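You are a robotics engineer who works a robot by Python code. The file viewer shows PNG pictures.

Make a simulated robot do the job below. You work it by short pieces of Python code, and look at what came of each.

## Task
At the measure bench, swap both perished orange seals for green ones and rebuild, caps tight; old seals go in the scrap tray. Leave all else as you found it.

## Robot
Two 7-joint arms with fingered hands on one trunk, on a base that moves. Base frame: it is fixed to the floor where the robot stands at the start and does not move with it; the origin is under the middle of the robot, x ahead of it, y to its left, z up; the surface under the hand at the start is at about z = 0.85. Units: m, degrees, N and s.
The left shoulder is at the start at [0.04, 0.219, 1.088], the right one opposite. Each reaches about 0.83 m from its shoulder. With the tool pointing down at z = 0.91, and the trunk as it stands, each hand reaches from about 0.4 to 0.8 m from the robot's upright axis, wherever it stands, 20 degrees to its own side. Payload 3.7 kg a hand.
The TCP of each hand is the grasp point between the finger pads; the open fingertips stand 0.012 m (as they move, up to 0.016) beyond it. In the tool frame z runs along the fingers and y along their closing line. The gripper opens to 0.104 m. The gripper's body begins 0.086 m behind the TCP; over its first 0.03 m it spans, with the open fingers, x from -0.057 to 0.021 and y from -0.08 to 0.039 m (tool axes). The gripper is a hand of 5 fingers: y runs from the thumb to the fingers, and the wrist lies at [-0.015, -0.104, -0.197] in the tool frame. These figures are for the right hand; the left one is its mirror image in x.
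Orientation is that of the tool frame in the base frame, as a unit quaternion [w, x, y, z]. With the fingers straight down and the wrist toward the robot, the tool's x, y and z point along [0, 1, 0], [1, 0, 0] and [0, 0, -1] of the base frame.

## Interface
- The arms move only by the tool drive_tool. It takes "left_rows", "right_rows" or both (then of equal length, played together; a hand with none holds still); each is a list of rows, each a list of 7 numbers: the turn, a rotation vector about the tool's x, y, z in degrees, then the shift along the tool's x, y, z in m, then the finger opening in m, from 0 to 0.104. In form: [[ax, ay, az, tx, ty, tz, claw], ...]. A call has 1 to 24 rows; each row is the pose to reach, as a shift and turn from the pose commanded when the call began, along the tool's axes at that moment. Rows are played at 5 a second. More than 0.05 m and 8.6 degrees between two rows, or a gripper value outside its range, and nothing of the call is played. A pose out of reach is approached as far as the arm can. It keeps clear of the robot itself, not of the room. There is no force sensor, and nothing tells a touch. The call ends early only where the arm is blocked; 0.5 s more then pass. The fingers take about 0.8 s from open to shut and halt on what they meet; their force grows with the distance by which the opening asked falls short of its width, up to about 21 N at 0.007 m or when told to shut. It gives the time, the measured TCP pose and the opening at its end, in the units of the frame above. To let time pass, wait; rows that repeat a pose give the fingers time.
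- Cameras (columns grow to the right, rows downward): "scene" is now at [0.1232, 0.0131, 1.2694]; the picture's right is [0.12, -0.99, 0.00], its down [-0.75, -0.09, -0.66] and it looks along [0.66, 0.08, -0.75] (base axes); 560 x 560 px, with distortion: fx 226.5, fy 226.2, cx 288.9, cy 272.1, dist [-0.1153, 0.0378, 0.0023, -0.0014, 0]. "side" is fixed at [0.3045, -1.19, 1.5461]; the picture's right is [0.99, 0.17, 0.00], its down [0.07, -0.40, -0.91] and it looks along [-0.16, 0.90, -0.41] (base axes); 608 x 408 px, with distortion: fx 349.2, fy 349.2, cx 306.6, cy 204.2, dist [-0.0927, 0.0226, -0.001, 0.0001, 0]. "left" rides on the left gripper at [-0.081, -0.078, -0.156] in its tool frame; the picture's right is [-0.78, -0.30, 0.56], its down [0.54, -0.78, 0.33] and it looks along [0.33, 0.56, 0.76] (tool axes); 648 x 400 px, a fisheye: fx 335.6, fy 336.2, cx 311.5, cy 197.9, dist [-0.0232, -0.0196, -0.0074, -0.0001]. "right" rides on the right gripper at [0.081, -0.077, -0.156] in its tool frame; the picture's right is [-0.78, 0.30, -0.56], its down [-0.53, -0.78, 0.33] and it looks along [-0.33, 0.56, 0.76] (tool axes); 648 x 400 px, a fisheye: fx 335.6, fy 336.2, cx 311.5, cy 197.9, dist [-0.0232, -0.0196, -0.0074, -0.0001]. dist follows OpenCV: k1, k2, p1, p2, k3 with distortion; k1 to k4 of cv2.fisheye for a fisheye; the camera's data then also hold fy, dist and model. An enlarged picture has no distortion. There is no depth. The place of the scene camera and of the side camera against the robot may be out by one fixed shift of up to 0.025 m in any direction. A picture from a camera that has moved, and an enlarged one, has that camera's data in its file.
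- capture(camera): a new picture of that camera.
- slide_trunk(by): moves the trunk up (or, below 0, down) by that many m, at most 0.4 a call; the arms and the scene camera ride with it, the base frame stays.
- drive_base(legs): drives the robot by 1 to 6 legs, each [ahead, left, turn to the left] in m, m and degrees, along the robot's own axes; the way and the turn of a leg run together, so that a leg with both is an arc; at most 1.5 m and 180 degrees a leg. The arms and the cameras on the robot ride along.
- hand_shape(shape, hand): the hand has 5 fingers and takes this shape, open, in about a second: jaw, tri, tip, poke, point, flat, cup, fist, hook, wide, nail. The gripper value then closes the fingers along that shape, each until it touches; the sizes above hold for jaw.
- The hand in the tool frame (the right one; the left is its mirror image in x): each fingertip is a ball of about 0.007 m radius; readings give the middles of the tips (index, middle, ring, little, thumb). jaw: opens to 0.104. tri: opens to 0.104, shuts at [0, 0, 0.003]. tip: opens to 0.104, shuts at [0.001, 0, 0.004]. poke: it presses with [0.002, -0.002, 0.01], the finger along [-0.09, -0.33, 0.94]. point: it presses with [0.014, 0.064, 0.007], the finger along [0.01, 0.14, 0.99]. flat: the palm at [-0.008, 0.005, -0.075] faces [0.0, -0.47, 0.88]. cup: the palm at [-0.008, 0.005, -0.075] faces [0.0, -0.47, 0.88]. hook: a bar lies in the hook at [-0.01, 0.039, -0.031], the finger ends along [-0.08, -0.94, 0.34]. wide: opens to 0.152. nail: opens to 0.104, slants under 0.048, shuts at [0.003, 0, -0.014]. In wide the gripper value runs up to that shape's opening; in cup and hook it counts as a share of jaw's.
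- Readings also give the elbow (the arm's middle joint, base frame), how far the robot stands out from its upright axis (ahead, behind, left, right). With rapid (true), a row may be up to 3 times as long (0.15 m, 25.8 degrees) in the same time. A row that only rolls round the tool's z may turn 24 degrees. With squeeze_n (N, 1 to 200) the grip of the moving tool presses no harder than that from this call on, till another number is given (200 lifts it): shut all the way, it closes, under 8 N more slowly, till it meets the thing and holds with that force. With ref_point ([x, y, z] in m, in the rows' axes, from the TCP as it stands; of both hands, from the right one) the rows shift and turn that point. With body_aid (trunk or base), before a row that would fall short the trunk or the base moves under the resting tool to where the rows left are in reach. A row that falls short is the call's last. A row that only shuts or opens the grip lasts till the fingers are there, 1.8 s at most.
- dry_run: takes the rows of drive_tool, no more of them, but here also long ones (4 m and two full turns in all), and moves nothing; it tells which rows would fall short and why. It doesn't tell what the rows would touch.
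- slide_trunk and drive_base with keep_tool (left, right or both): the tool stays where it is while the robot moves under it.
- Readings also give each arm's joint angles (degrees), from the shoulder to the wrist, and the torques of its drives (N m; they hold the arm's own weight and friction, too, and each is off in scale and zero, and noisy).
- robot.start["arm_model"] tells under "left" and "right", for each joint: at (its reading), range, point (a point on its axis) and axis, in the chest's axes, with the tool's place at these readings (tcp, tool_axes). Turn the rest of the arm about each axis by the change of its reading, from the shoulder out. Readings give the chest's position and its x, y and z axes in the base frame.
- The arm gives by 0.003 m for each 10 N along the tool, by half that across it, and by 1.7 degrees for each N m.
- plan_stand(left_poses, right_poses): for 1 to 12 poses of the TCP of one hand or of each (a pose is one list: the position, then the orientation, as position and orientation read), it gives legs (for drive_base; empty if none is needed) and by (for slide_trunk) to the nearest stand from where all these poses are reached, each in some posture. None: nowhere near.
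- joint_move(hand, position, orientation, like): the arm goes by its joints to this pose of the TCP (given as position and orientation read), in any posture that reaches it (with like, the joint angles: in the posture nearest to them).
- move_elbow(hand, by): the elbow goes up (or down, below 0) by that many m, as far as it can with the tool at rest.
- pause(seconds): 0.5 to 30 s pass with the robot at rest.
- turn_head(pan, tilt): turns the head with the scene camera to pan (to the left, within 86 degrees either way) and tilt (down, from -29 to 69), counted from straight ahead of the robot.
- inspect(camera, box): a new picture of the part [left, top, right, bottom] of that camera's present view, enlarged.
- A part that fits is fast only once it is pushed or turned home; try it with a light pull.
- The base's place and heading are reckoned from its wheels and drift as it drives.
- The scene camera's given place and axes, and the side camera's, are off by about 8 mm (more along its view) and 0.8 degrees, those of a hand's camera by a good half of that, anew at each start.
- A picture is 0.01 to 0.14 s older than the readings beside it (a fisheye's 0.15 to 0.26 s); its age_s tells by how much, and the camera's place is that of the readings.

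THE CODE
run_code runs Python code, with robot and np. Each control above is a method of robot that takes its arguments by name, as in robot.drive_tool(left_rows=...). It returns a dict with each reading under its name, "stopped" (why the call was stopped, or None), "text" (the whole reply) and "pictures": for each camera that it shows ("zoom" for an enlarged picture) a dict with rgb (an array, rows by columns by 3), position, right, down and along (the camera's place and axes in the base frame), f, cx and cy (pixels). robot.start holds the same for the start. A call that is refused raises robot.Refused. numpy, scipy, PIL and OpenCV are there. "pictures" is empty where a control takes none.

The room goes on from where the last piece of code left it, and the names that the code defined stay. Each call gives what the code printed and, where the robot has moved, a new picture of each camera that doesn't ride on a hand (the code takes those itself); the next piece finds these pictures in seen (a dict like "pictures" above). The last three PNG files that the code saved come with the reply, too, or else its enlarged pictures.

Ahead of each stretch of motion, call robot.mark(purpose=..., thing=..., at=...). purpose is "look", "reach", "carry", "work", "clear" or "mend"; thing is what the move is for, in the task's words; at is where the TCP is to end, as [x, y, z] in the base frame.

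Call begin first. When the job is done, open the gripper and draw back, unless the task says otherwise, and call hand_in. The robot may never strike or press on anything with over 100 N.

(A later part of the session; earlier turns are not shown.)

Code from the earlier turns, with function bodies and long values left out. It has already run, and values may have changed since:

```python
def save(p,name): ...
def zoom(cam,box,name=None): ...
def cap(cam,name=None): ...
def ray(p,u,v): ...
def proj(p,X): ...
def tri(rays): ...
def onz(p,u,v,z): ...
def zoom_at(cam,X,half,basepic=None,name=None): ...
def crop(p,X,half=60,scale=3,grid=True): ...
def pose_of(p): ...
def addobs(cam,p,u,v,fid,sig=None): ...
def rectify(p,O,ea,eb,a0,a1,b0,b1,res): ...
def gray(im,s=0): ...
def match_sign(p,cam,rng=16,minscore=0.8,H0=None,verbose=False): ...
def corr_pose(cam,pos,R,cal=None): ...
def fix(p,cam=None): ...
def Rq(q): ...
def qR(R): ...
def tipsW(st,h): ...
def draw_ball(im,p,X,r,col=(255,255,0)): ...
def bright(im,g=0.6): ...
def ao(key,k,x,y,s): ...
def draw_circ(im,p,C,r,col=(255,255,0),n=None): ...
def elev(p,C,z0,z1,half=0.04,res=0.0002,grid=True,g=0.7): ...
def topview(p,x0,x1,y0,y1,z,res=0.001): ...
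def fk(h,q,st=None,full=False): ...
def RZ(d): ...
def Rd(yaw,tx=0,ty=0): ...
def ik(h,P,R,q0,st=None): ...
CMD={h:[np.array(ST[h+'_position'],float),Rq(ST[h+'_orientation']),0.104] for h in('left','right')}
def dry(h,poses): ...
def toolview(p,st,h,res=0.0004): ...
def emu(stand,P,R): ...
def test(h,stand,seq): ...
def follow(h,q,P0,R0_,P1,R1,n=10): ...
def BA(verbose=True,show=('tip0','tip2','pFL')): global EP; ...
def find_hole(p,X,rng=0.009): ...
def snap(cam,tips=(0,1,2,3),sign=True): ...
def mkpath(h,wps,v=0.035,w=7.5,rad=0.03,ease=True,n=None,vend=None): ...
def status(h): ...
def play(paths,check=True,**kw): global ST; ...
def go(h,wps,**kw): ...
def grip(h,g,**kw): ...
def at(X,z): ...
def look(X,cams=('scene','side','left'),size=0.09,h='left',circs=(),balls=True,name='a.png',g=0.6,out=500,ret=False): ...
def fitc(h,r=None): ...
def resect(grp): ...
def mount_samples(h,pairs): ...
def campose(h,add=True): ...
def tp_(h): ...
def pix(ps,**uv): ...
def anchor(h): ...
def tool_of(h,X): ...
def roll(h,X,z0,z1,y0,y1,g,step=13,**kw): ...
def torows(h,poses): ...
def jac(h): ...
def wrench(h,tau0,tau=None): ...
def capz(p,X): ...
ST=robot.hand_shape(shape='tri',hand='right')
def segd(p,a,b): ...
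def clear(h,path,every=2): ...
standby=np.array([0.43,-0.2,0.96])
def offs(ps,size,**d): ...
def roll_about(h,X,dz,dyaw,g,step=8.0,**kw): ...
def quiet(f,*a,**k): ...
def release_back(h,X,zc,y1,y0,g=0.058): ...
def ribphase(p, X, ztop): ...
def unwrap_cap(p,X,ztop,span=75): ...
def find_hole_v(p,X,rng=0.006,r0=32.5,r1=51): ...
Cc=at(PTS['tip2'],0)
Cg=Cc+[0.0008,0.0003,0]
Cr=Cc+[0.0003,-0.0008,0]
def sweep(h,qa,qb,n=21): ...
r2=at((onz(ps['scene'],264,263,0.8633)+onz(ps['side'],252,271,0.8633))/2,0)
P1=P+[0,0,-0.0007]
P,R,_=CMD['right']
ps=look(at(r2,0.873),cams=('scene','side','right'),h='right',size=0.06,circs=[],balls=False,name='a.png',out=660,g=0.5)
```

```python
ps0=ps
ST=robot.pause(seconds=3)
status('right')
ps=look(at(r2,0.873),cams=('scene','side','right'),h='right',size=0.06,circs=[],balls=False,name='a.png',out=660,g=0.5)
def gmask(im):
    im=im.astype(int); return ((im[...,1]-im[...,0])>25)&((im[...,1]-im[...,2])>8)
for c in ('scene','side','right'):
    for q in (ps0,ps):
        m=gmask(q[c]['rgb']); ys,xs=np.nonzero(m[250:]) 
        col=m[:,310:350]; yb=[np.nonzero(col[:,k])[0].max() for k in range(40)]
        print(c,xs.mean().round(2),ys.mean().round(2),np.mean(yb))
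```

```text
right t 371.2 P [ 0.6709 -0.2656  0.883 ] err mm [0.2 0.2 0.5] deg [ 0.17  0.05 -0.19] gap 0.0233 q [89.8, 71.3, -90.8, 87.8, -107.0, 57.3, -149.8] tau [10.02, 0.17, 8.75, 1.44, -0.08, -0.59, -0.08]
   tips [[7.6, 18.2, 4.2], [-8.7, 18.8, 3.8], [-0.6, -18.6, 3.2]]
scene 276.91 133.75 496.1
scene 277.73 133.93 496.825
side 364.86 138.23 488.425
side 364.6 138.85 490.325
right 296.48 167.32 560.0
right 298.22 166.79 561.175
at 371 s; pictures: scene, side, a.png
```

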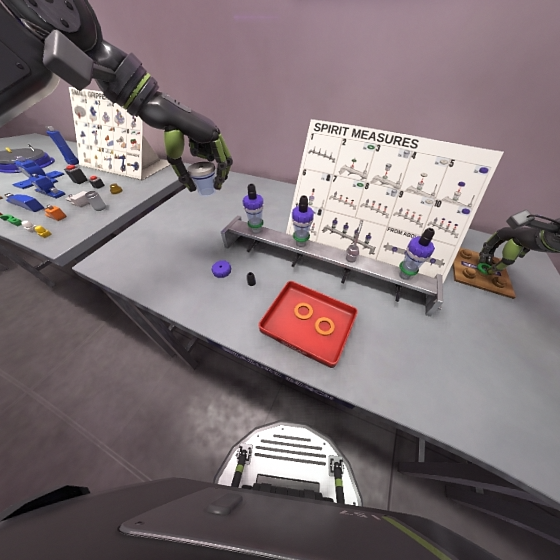

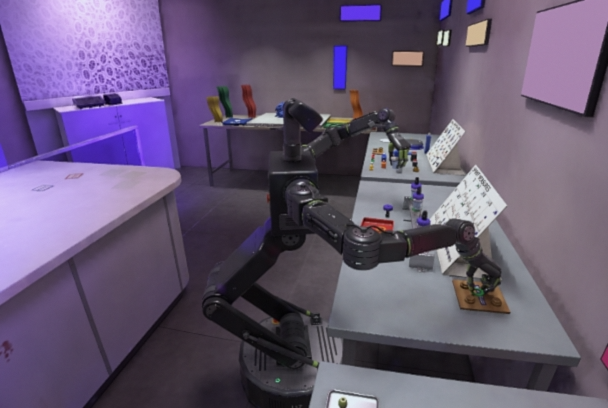

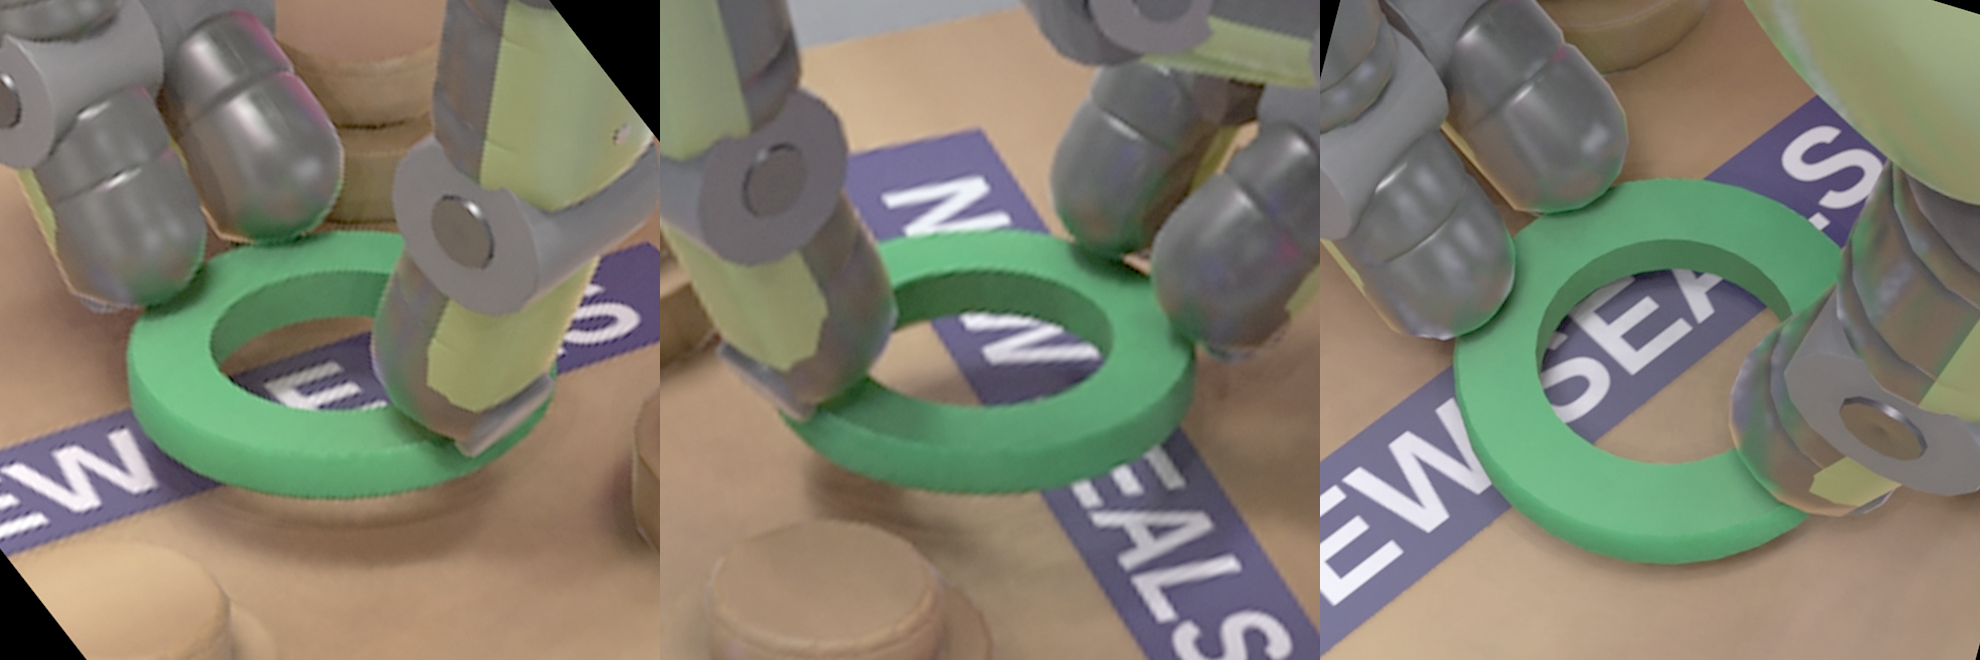

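```python
Xr=pix(ps,scene=(342.5,340),side=(322,337.5))
P,R,_=CMD['right']
rin=R.T@(Xr-P); print('ring top centre in tool',rin*1000)
ps=look(at(r2,0.873),cams=('scene','side','right'),h='right',size=0.06,circs=[(Xr,0.0193),(Xr,0.0119),(Xr-[0,0,0.006],0.0193,(255,255,0))],balls=False,name='a.png',out=660,g=0.5)
Rc=Rd(12,1.5)
tgt=at(Cr,1.04); off=Rc@rin; print(off)
wps=[(at(P,0.95),R,0.0),(np.array([0.53,-0.20,1.05]),Rd(9,1.5),0.0),(np.array([0.485,0.0,1.085]),Rc,0.0),(at(Cc,1.075)-[off[0],off[1],0],Rc,0.0),(at(Cc,1.04)-[off[0],off[1],0],Rc,0.0)]
path=mkpath('right',wps,v=[0.025,0.035,0.035,0.03,0.02],rad=0.04)
print(len(path)); clear('right',path)
print(robot.dry_run(right_rows=torows('right',path[:24]))['text'])
for p_ in path: print(p_[0].round(3),end=' ')
```

```text
[ 0.6699 -0.266   0.8725] [0.24 0.24]
ring top centre in tool [-0.1548 -0.5443 10.028 ]
[-0.0008 -0.0003 -0.01  ]
21
right {'upper': (0.215, 20, 'tip3'), 'fore': (0.12, 0, 'sign'), 'wrist': (0.082, 0, 'sign'), 'palm': (0.056, 4, 'sign'), 'cam': (0.075, 0, 'sign')} [ 109.   31.  -85.  104. -105.   91. -106.]
every row is in reach
right fingertips at the last pose, as now bent (base frame): [[0.542, 0.084, 1.035], [0.546, 0.068, 1.035], [0.527, 0.047, 1.102], [0.529, 0.035, 1.107], [0.507, 0.069, 1.037]]
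[ 0.671 -0.266  0.894] [ 0.671 -0.266  0.918] [ 0.667 -0.264  0.939] [ 0.654 -0.258  0.961] [ 0.63  -0.247  0.979] [ 0.605 -0.235  0.997] [ 0.579 -0.223  1.015] [ 0.555 -0.211  1.033] [ 0.535 -0.193  1.047] [ 0.523 -0.167  1.056] [ 0.516 -0.136  1.061] [ 0.508 -0.104  1.067] [ 0.501 -0.072  1.072] [ 0.494 -0.04   1.078] [ 0.491 -0.009  1.082] [0.497 0.017 1.082] [0.509 0.042 1.079] [0.522 0.065 1.074] [0.526 0.072 1.061] [0.527 0.072 1.047] [0.527 0.072 1.04 ]
at 371 s; pictures: scene, side, a.png
```

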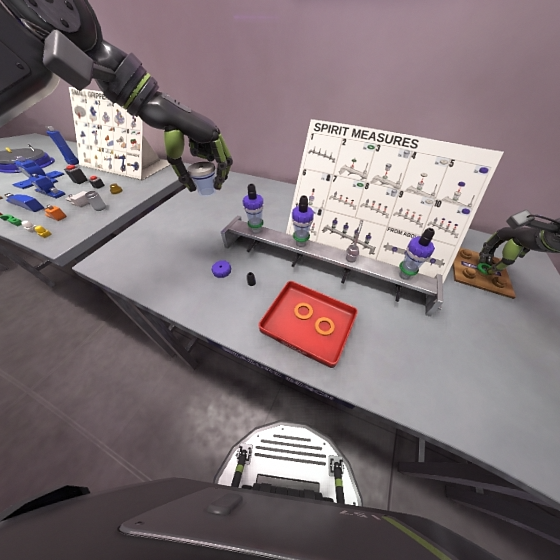

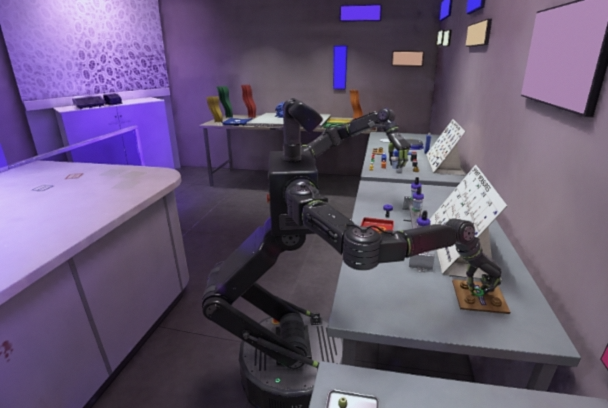

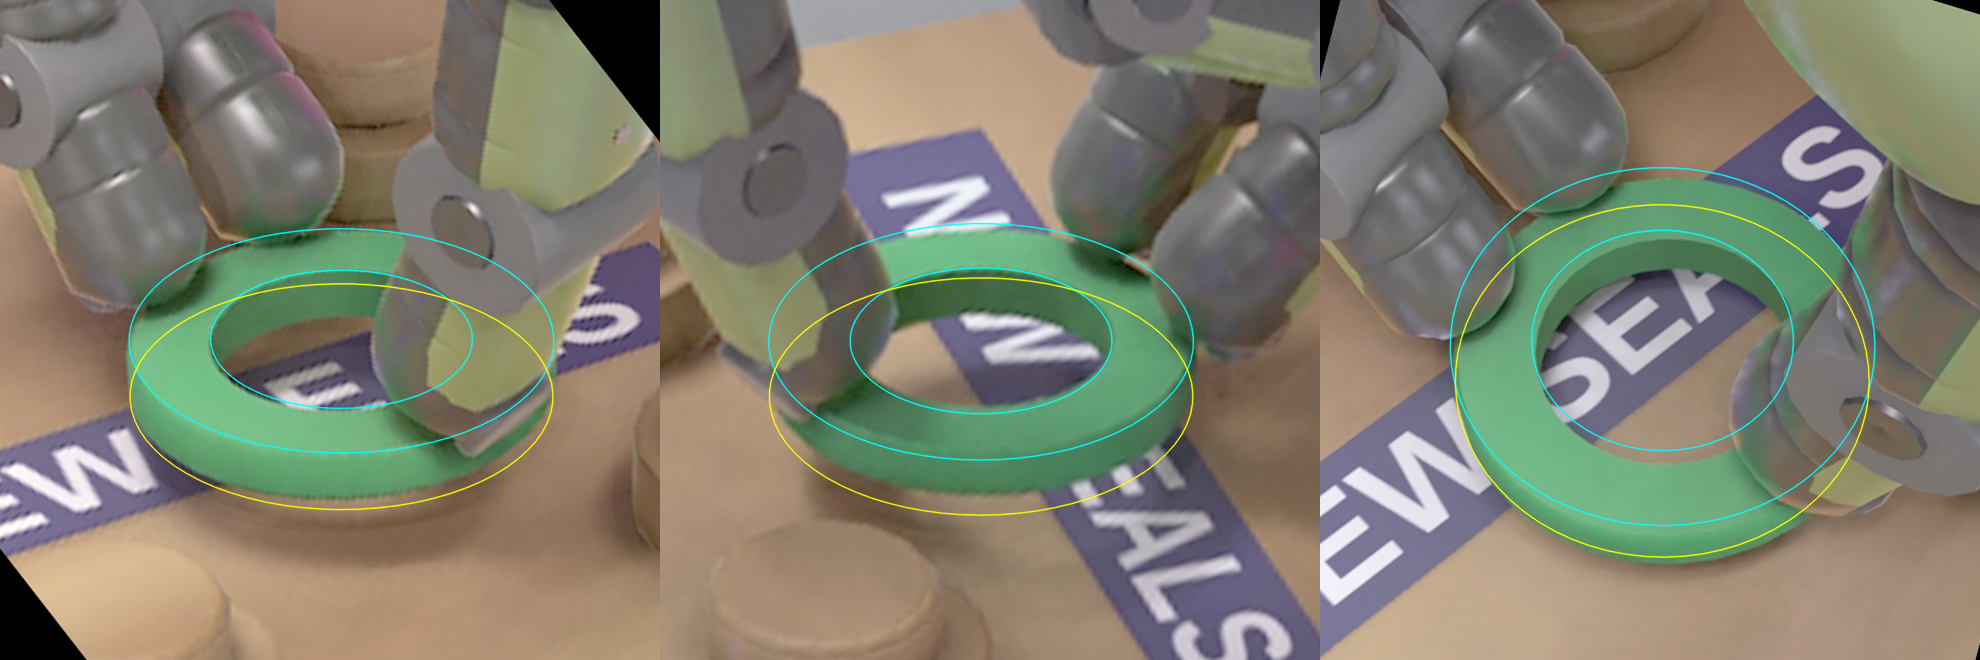

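```python
aimR=at(Cr,0)-[off[0],off[1],0]
wps=[(at(P,0.95),R,0.0),(np.array([0.53,-0.20,1.05]),Rd(9,1.5),0.0),(np.array([0.495,0.0,1.082]),Rc,0.0),(at(aimR,1.07),Rc,0.0),(at(aimR,1.036),Rc,0.0)]
robot.mark(purpose='carry',thing='second green seal',at=list(map(float,at(aimR,1.036))))
go('right',wps,v=[0.025,0.033,0.033,0.028,0.018],rad=0.035)
ps=look(at(Cc,1.02),cams=('scene','side','right'),h='right',size=0.08,circs=[(at(Cc,1.026),0.0193)],balls=False,name='a.png')
```

```text
right t 376.6 P [0.5269 0.0725 1.0357] err mm [ 0.1  1.1 -0.3] deg [-0.25  0.02 -0.14] gap 0.0251 q [109.9, 31.6, -86.7, 104.3, -104.7, 90.5, -104.8] tau [13.25, 0.11, 8.39, -0.14, -0.45, -0.06, -0.02]
   tips [[8.9, 17.5, 3.1], [-8.7, 18.8, 3.8], [-0.9, -19.7, 2.5]]
at 377 s; pictures: scene, side, a.png
```

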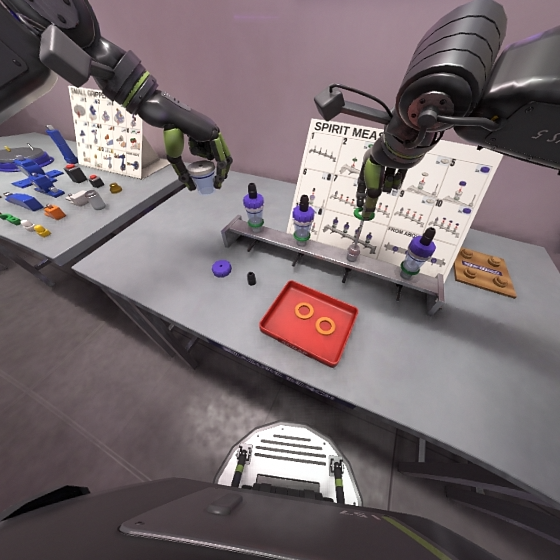

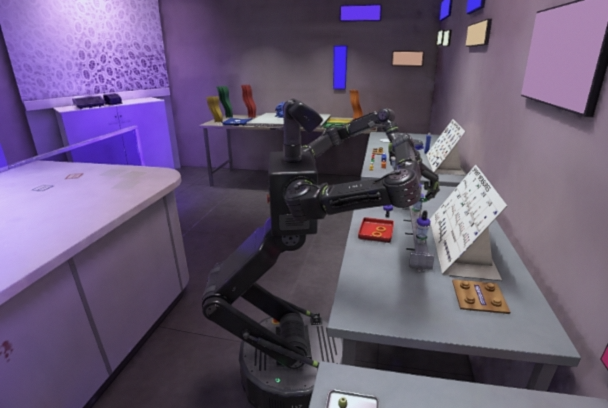

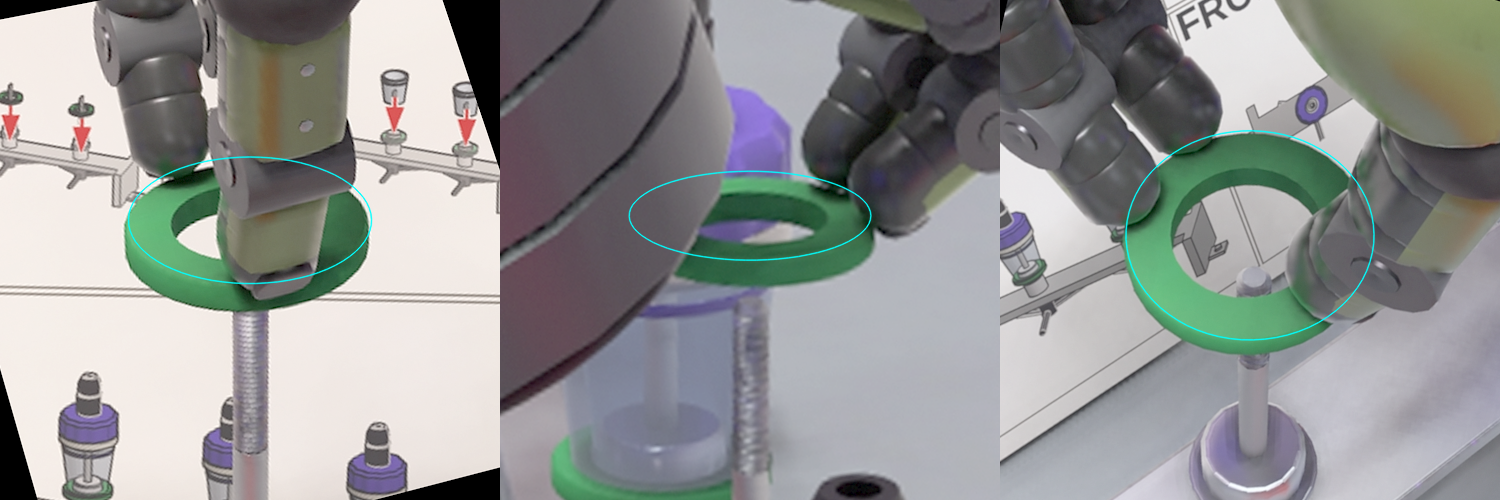

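```python
o=offs(ps,0.08,scene=(247,251),side=(252,251))
aimR=aimR-o*0.7
robot.mark(purpose='carry',thing='second green seal',at=list(map(float,at(aimR,0.958))))
go('right',[(at(aimR,0.958),Rc,0.0)],v=0.016)
ps=look(at(Cc,0.942),cams=('scene','side','right'),h='right',size=0.07,circs=[(at(Cc,0.9475),0.0193)],balls=False,name='a.png',out=500)
```

```text
offset mm [0.2686 0.6395] res [ 0. -0.]
right t 378.3 P [0.5249 0.0737 0.9559] err mm [-1.7  2.8 -2.1] deg [-0.25  0.02 -0.14] gap 0.0251 q [102.3, 33.1, -91.6, 109.9, -113.6, 85.6, -98.8] tau [13.03, -0.24, 8.09, 0.7, -0.57, -0.12, -0.06]
   tips [[8.9, 17.5, 3.1], [-8.7, 18.8, 3.8], [-0.9, -19.7, 2.5]]
at 378 s; pictures: scene, side, a.png
```

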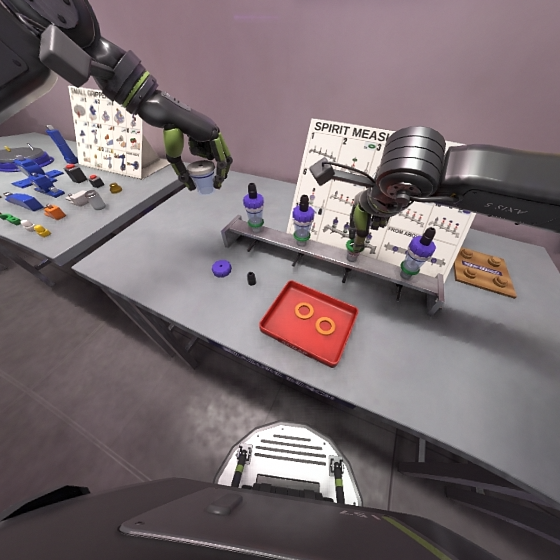

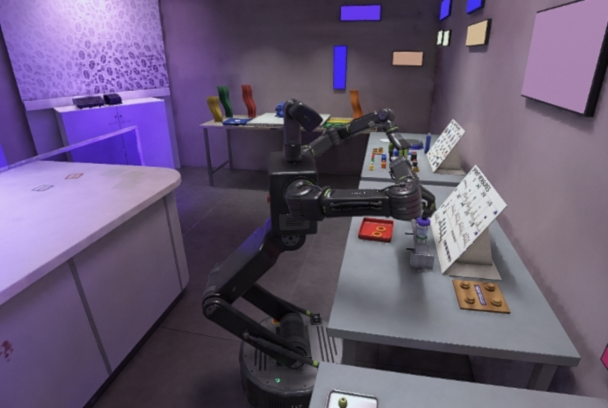

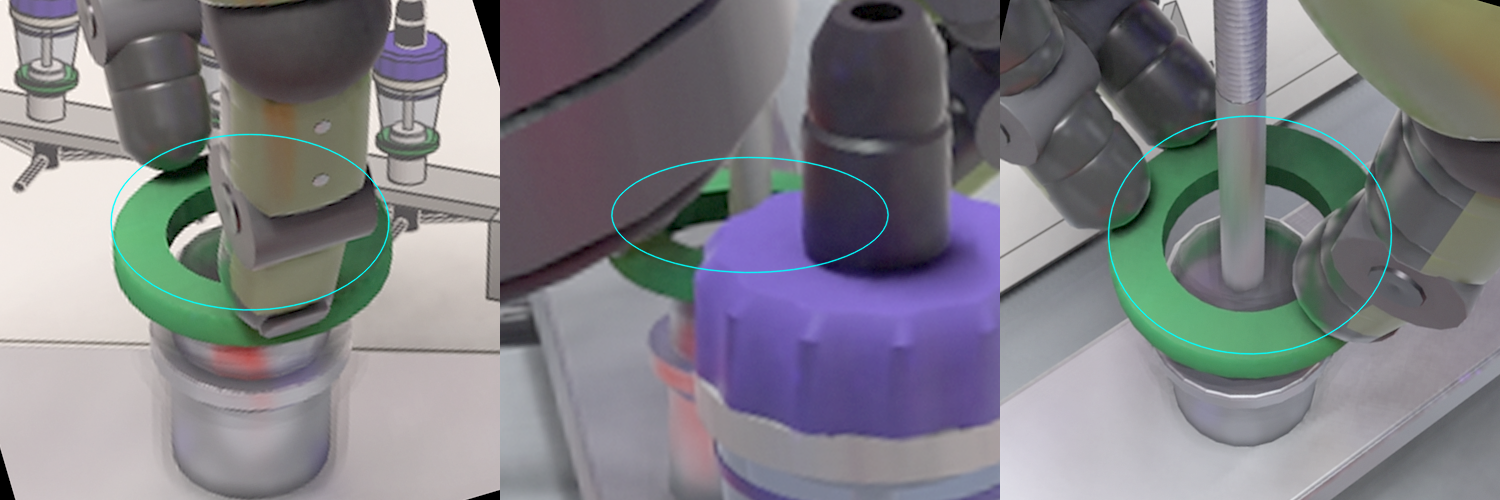

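```python
ps=look(at(Cc,0.938),cams=('scene','side','right'),h='right',size=0.05,circs=[(at(Cc,0.9463),0.0193),(at(Cc,0.9463),0.0119),(at(Cc,0.939),0.0112,(255,255,0)),(at(Cc,0.927),0.0143,(255,255,0))],balls=False,name='a.png',out=660,g=0.55)
print(ps['scene']['right'],ps['side']['right'],ps['right']['right'])
tp_('right')
```

```text
[-0.0018 -1.      0.    ] [ 0.9864 -0.1641  0.    ] [-0.6345 -0.7729  0.    ]
   by camera [0.5261 0.0734 0.9572] err [-0.5  2.5 -0.8] [-0.22  0.12 -0.09]
at 378 s; pictures: a.png
```

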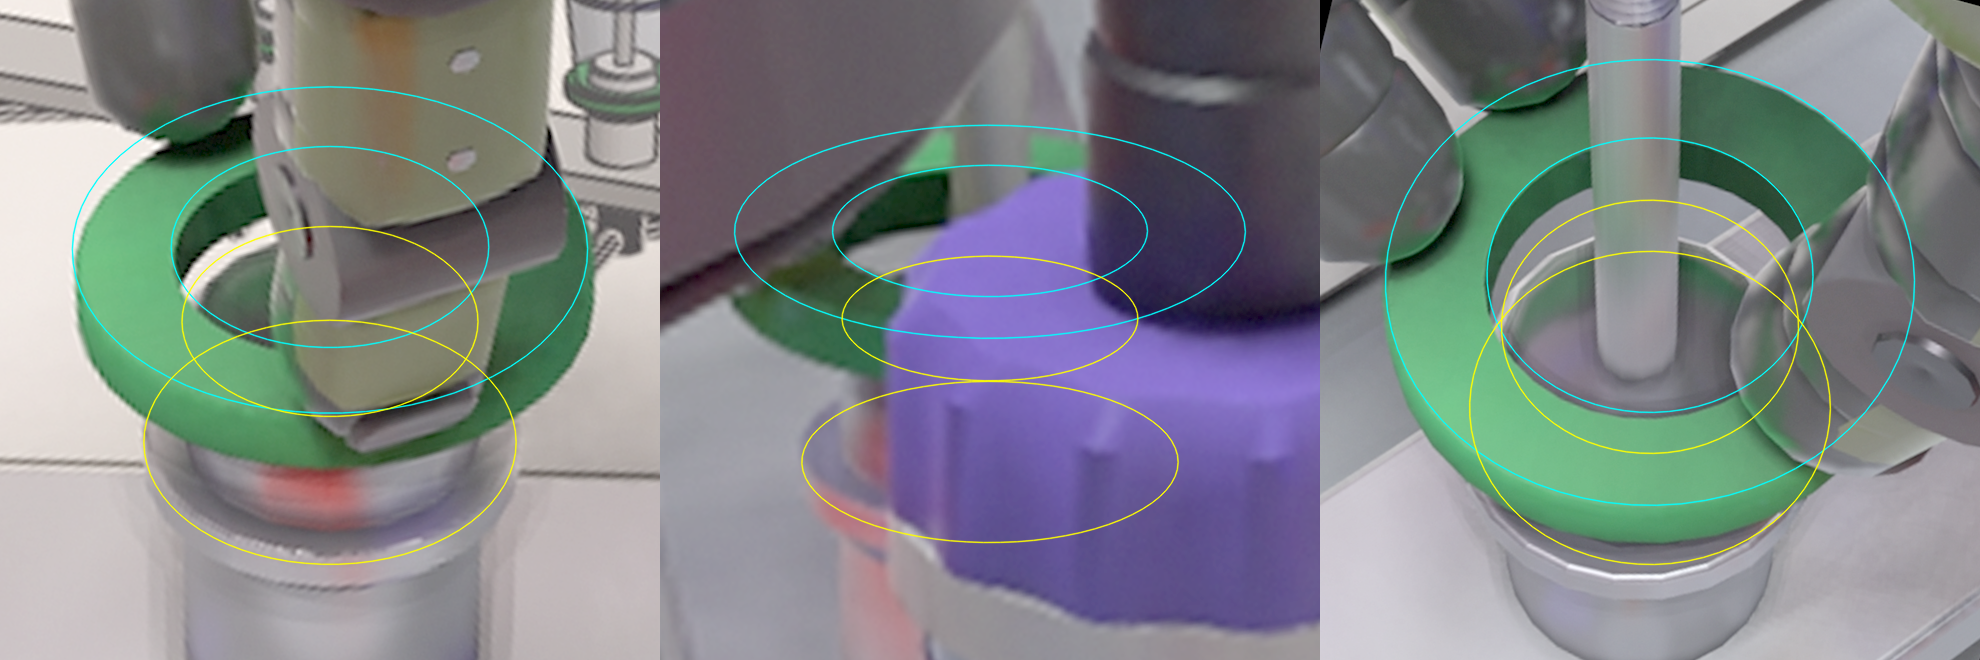

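```python
aimR=aimR+[0.0005,0.00045,0]
robot.mark(purpose='carry',thing='second green seal',at=list(map(float,at(aimR,0.9445))))
play({'right':[(at(aimR,z),Rc,0.0) for z in (0.9575,0.956,0.954,0.951,0.948,0.946,0.9445)]})
ps=look(at(Cc,0.932),cams=('scene','side','right'),h='right',size=0.06,circs=[(at(Cc,0.933),0.0193)],balls=False,name='a.png',out=600,g=0.55)
```

```text
right t 380.1 P [0.5268 0.0719 0.9444] err mm [-0.3  0.5 -0.1] deg [-0.25  0.02 -0.14] gap 0.0251 q [101.1, 33.1, -92.4, 110.2, -115.2, 84.7, -98.1] tau [12.57, -0.4, 7.79, 0.35, -0.54, -0.08, -0.14]
   tips [[8.9, 17.5, 3.1], [-8.7, 18.8, 3.8], [-0.9, -19.7, 2.5]]
at 380 s; pictures: scene, side, a.png
```

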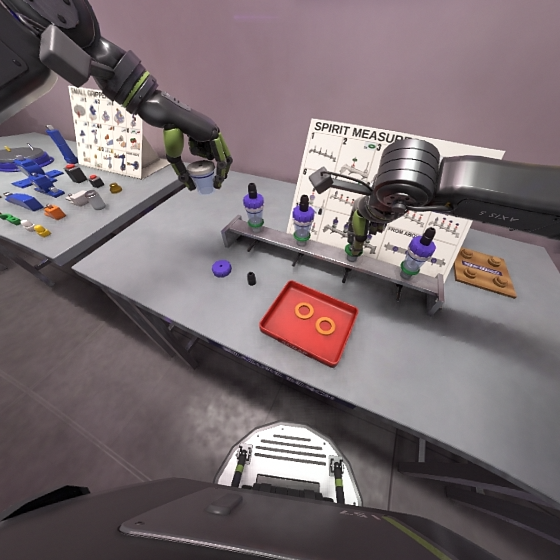

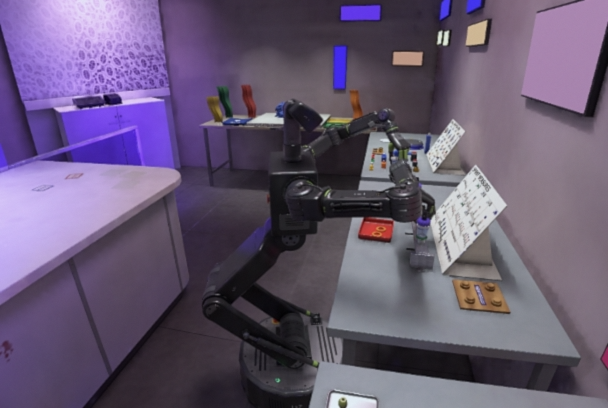

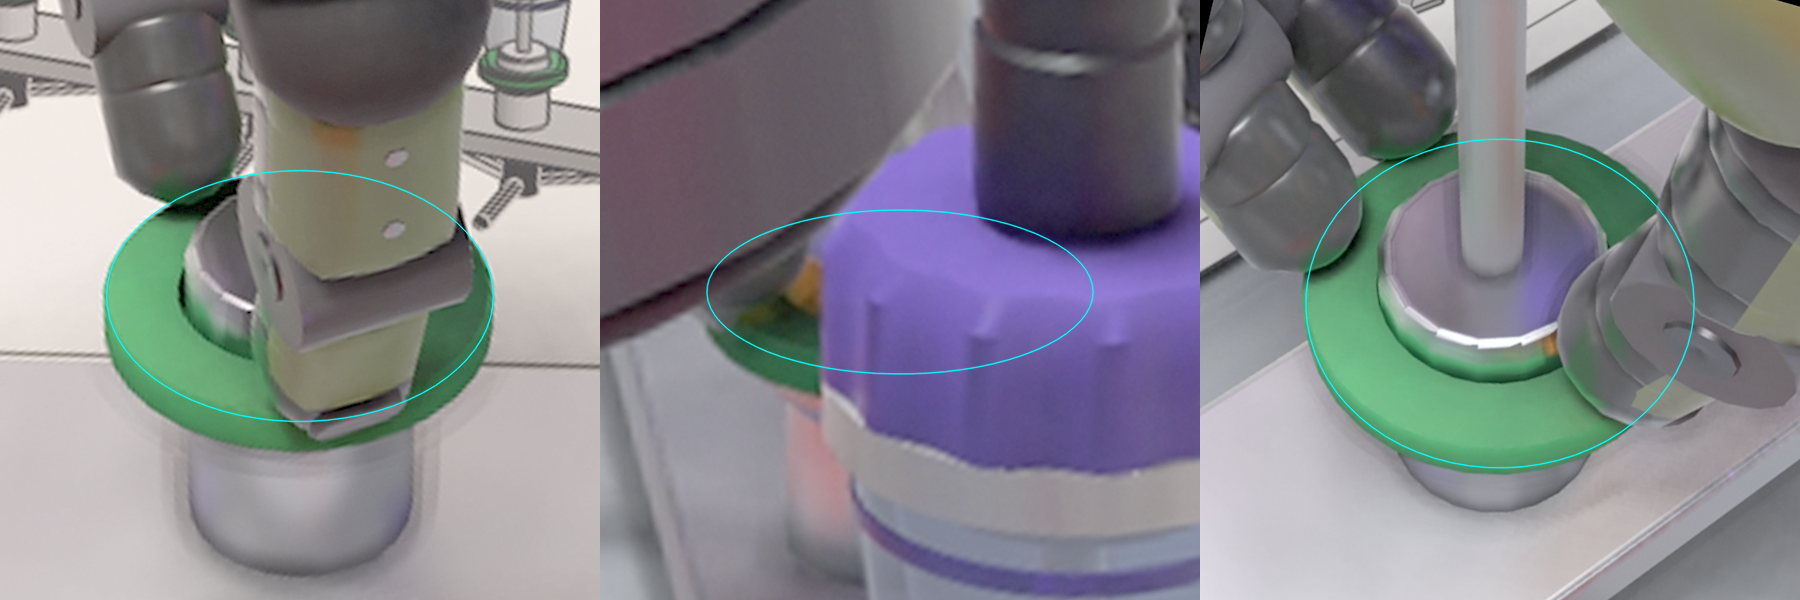

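```python
robot.mark(purpose='clear',thing='second green seal',at=list(map(float,standby)))
play({'right':[(at(aimR,0.9436),Rc,0.0),(at(aimR,0.9436),Rc,0.05)]},check=False)
ps=look(at(Cc,0.932),cams=('scene','right'),h='right',size=0.06,circs=[(at(Cc,0.933),0.0193)],balls=False,name='b.png',out=500,g=0.55)
pr=mkpath('right',[(at(aimR,1.05),Rc,0.05),(np.array([0.455,0.02,1.065]),Rd(14),0.05),(np.array([0.425,-0.12,1.03]),Rd(18),0.05),(np.array(standby),Rd(20),0.05)],v=[0.028,0.035,0.04,0.04],rad=0.022)
Rl=CMD['left'][1]
pl=mkpath('left',[(at(Cg,1.072),Rl,0.0),(at(Cg,0.997),Rl,0.0)],v=[0.035,0.018],rad=0.015)
print(len(pr),len(pl)); clear('right',pr); clear('left',pl)
pl2=[tuple(CMD['left'])]*7+pl
for k in range(len(pl2)): print(k,pr[min(k,len(pr)-1)][0].round(3),pl2[k][0].round(3))
```

```text
right t 381.6 P [0.5254 0.0707 0.9438] err mm [-1.7 -0.7  0.2] deg [-0.25  0.02 -0.14] gap 0.0499 q [101.0, 33.3, -92.5, 110.5, -115.4, 84.7, -98.0] tau [13.22, 0.37, 8.35, 0.71, -0.58, -0.01, -0.08]
   tips [[9.2, 31.6, 3.8], [-8.6, 31.8, 3.5], [0.2, -33.9, 3.0]]
15 15
right {'upper': (0.199, 0, 'tip3'), 'fore': (0.099, 0, 'tip3'), 'wrist': (0.073, 0, 'tip3'), 'palm': (0.061, 0, 'tip2'), 'cam': (0.114, 0, 'tip1')} [ 105.   97.  -86.  142. -100.   75. -139.]
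left {'upper': (0.229, 14, 'tip0'), 'fore': (0.122, 14, 'tip1'), 'wrist': (0.076, 14, 'tip1'), 'palm': (0.07, 14, 'tip1'), 'cam': (0.18, 14, 'tip1')} [102.  14. -87.  82.  98. -60.   4.]
0 [0.527 0.071 0.957] [0.44 0.35 1.07]
1 [0.527 0.071 0.983] [0.44 0.35 1.07]
2 [0.527 0.071 1.009] [0.44 0.35 1.07]
3 [0.527 0.071 1.035] [0.44 0.35 1.07]
4 [0.515 0.063 1.052] [0.44 0.35 1.07]
5 [0.489 0.045 1.058] [0.44 0.35 1.07]
6 [0.464 0.025 1.063] [0.44 0.35 1.07]
7 [ 0.45  -0.004  1.059] [0.445 0.335 1.07 ]
8 [ 0.442 -0.04   1.05 ] [0.454 0.304 1.07 ]
9 [ 0.435 -0.075  1.041] [0.464 0.273 1.071]
10 [ 0.427 -0.111  1.032] [0.473 0.243 1.071]
11 [ 0.426 -0.141  1.012] [0.483 0.212 1.071]
12 [ 0.428 -0.169  0.987] [0.493 0.181 1.071]
13 [ 0.429 -0.19   0.969] [0.502 0.151 1.071]
14 [ 0.43 -0.2   0.96] [0.512 0.12  1.072]
15 [ 0.43 -0.2   0.96] [0.521 0.089 1.072]
16 [ 0.43 -0.2   0.96] [0.526 0.073 1.064]
17 [ 0.43 -0.2   0.96] [0.527 0.072 1.048]
18 [ 0.43 -0.2   0.96] [0.527 0.072 1.032]
19 [ 0.43 -0.2   0.96] [0.527 0.072 1.015]
20 [ 0.43 -0.2   0.96] [0.527 0.072 1.003]
21 [ 0.43 -0.2   0.96] [0.527 0.072 0.997]
at 382 s; pictures: scene, side, b.png
```

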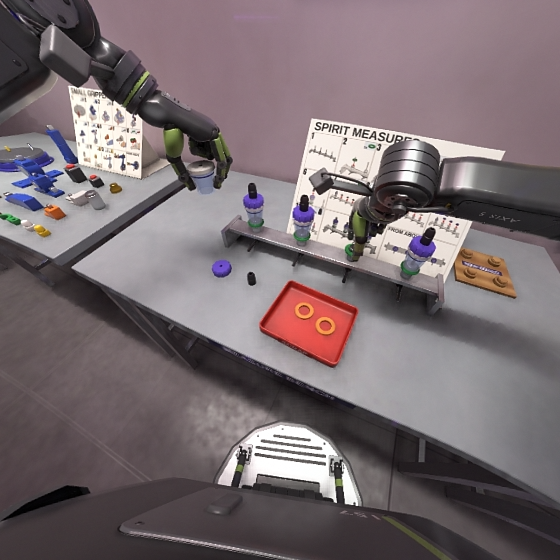

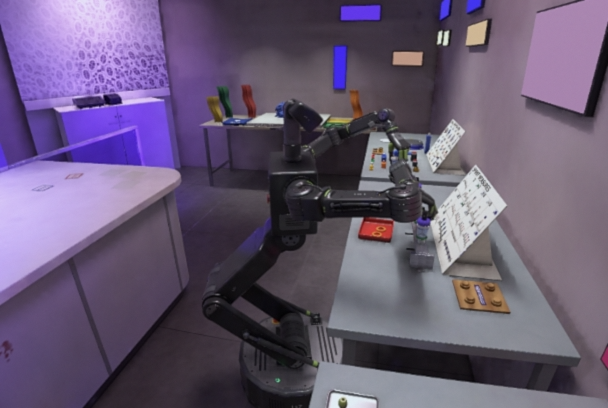

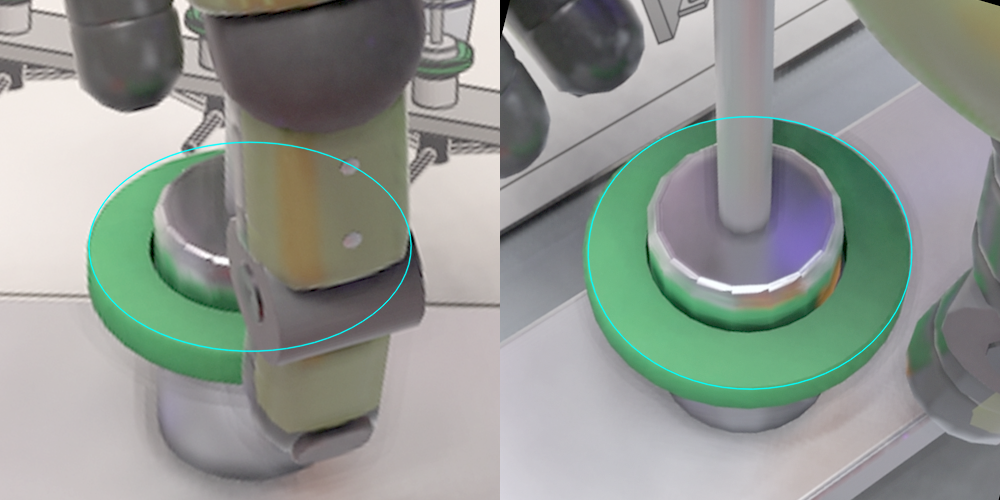

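```python
robot.mark(purpose='clear',thing='second green seal',at=list(map(float,standby)))
play({'right':pr[:7]})
robot.mark(purpose='carry',thing='chamber and washer of the third measure',at=list(map(float,at(Cg,0.997))))
play({'right':pr[7:],'left':pl})
ps=look(at(Cc,1.005),cams=('scene','side','left'),h='left',size=0.08,circs=[(at(Cc,1.0265),0.003),(at(Cc,1.011),0.003)],balls=False,name='a.png',out=500,g=0.55)
```

```text
right t 383.5 P [0.4619 0.0226 1.0611] err mm [-2.2 -2.6 -1.6] deg [0.18 0.01 0.2 ] gap 0.0495 q [114.8, 41.0, -82.1, 120.4, -98.2, 95.2, -100.3] tau [10.23, -1.27, 7.07, -1.03, -0.47, 0.02, -0.07]
   tips [[9.2, 31.6, 3.8], [-8.6, 31.8, 3.5], [0.2, -33.9, 3.0]]
right t 387.4 P [ 0.4307 -0.1994  0.9603] err mm [0.7 0.6 0.3] deg [ 0.25 -0.04  0.11] gap 0.0495 q [101.6, 97.2, -82.6, 142.0, -100.2, 74.6, -137.8] tau [3.02, -2.36, 6.6, 0.44, -0.32, -0.5, -0.03]
   tips [[9.2, 31.6, 3.8], [-8.6, 31.8, 3.5], [0.2, -33.9, 3.0]]
left t 387.4 P [0.5269 0.0712 0.9975] err mm [ 0.3 -1.   0.5] deg [ 0.11  0.04 -0.12] gap 0.0264 q [102.0, 14.4, -87.2, 82.2, 98.4, -60.4, 3.8] tau [13.77, 0.96, 9.7, -0.57, 0.01, 1.02, 0.01]
   tips [[-8.0, 19.7, 4.2], [8.8, 18.6, 4.4], [0.2, -24.1, 2.8]]
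at 387 s; pictures: scene, side, a.png
```

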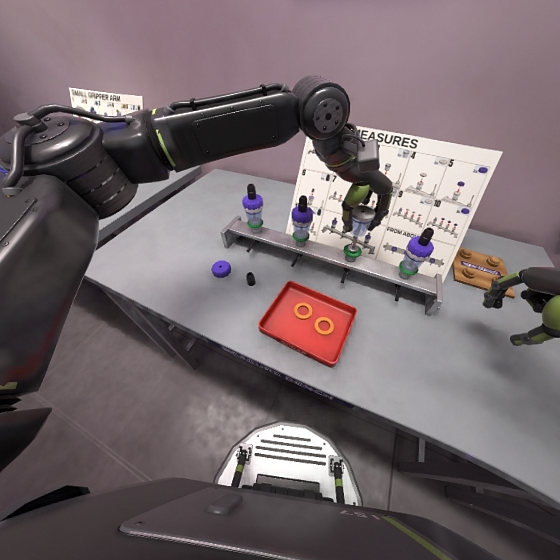

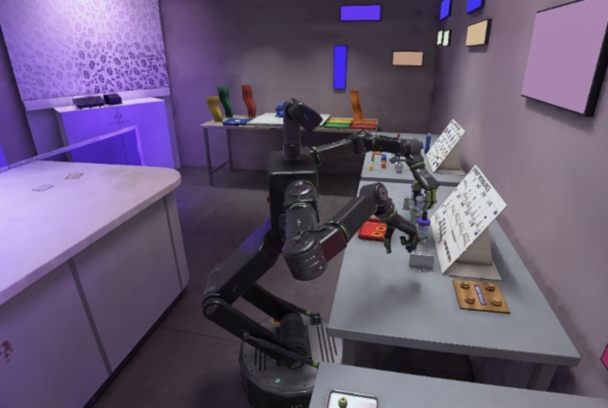

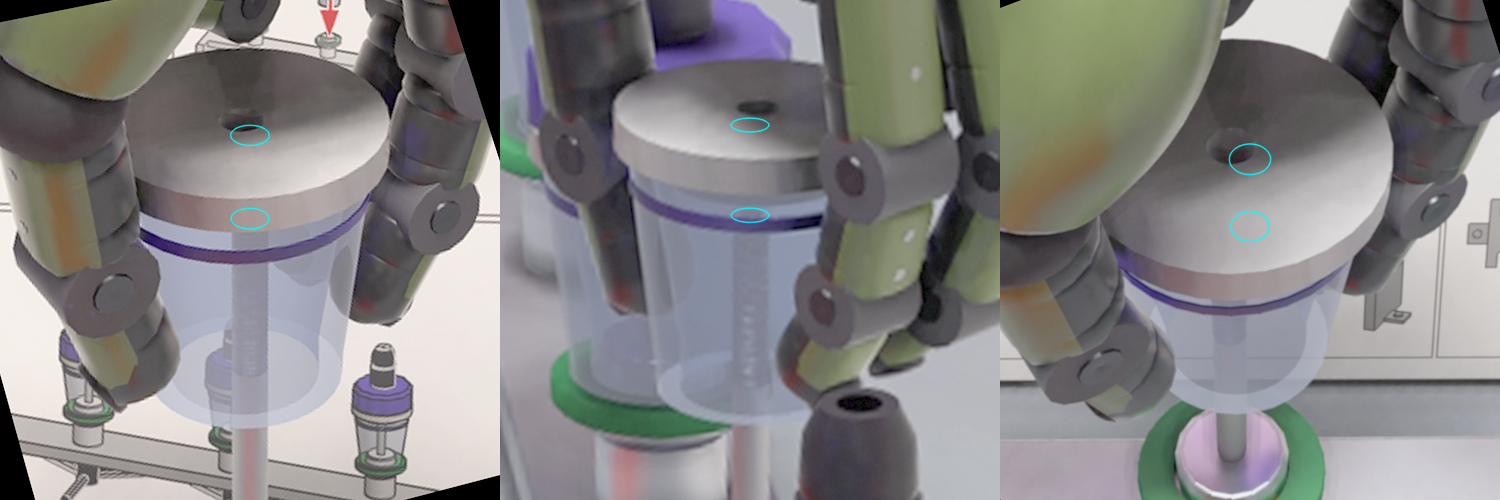

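```python
Xh=pix(ps,scene=(241,120),side=(257,107))
o=offs(ps,0.08,scene=(241,250),side=(257,251),left=(230,230))
o=offs(ps,0.08,scene=(241,250),side=(257,251))
print(ps['left']['right'])
aimL=at(Cg,0)-o*0.9
robot.mark(purpose='carry',thing='chamber and washer of the third measure',at=list(map(float,at(aimL,0.9895))))
play({'left':[(at(aimL,z),Rl,0.0) for z in (0.995,0.992,0.990)]})
ps=look(at(Cc,1.005),cams=('scene','side','left'),h='left',size=0.06,circs=[],balls=False,name='a.png',out=500,g=0.55)
```

```text
[0.5271 0.0733 1.0286] [0.23 0.23]
offset mm [1.0532 0.6994] res [ 0.7475 -0.0359 -0.7422]
offset mm [1.2141 1.4479] res [-0.  0.]
[-0.0412 -0.9992  0.    ]
left t 388.2 P [0.5269 0.0723 0.9904] err mm [1.4 1.4 0.4] deg [ 0.22  0.08 -0.12] gap 0.0264 q [101.3, 14.6, -87.7, 83.1, 97.5, -59.7, 4.5] tau [13.94, 1.62, 9.19, -0.31, 0.01, 1.15, 0.04]
   tips [[-8.0, 19.7, 4.2], [8.8, 18.6, 4.4], [0.2, -24.1, 2.8]]
at 388 s; pictures: scene, side, a.png
```

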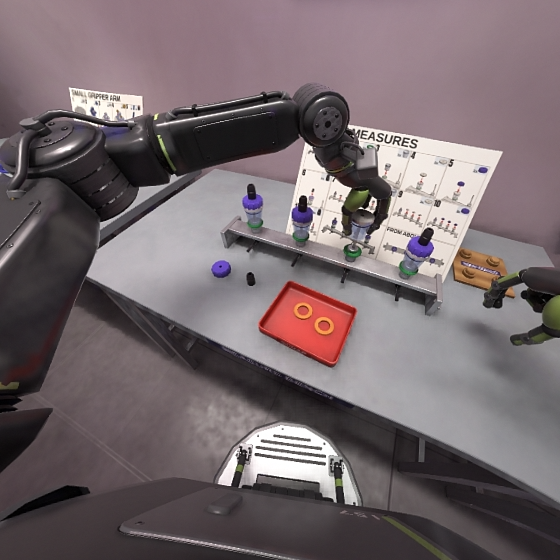

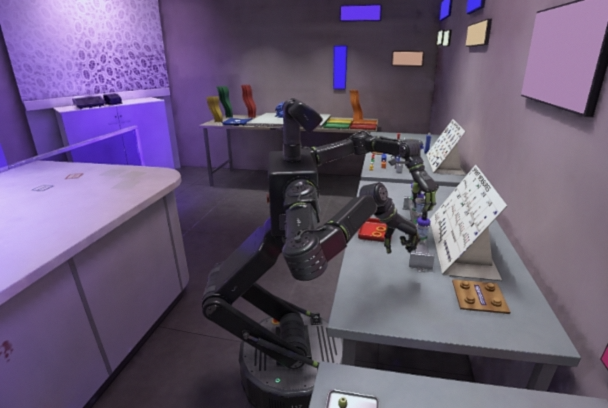

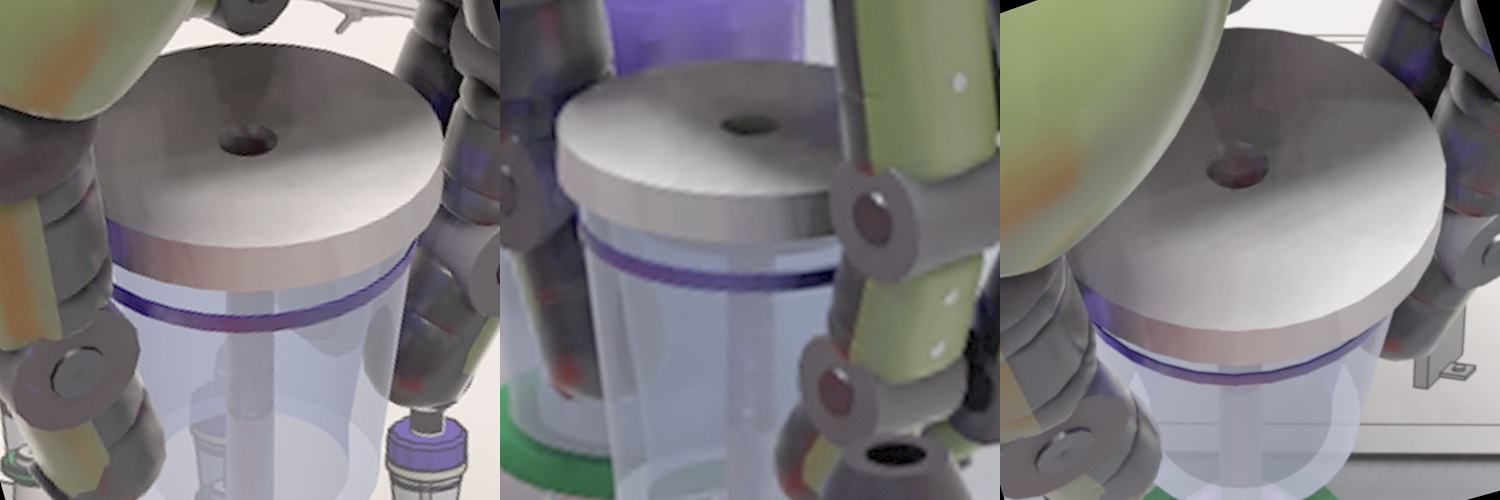

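```python
o=offs(ps,0.06,scene=(248,251),side=(248,251),left=(237,241))
aimL=aimL-o*0.9
robot.mark(purpose='carry',thing='chamber and washer of the third measure',at=list(map(float,at(aimL,0.968))))
play({'left':[(at(aimL,z),Rl,0.0) for z in (0.988,0.985,0.982,0.978,0.974,0.971)]})
ps=look(at(Cc,0.975),cams=('scene','side','left'),h='left',size=0.10,circs=[],balls=False,name='a.png',out=600,g=0.55)
```

```text
offset mm [-0.292   0.4237] res [-0.0657  0.0025  0.0653]
left t 389.7 P [0.5256 0.0699 0.9724] err mm [-0.1 -0.6  1.4] deg [ 0.22  0.08 -0.12] gap 0.0263 q [99.5, 14.9, -88.5, 84.1, 95.6, -58.1, 5.0] tau [13.77, 1.44, 9.65, -0.02, -0.02, 1.13, 0.05]
   tips [[-9.3, 19.2, 4.0], [8.8, 18.6, 4.4], [0.2, -24.1, 2.8]]
at 390 s; pictures: scene, side, a.png
```

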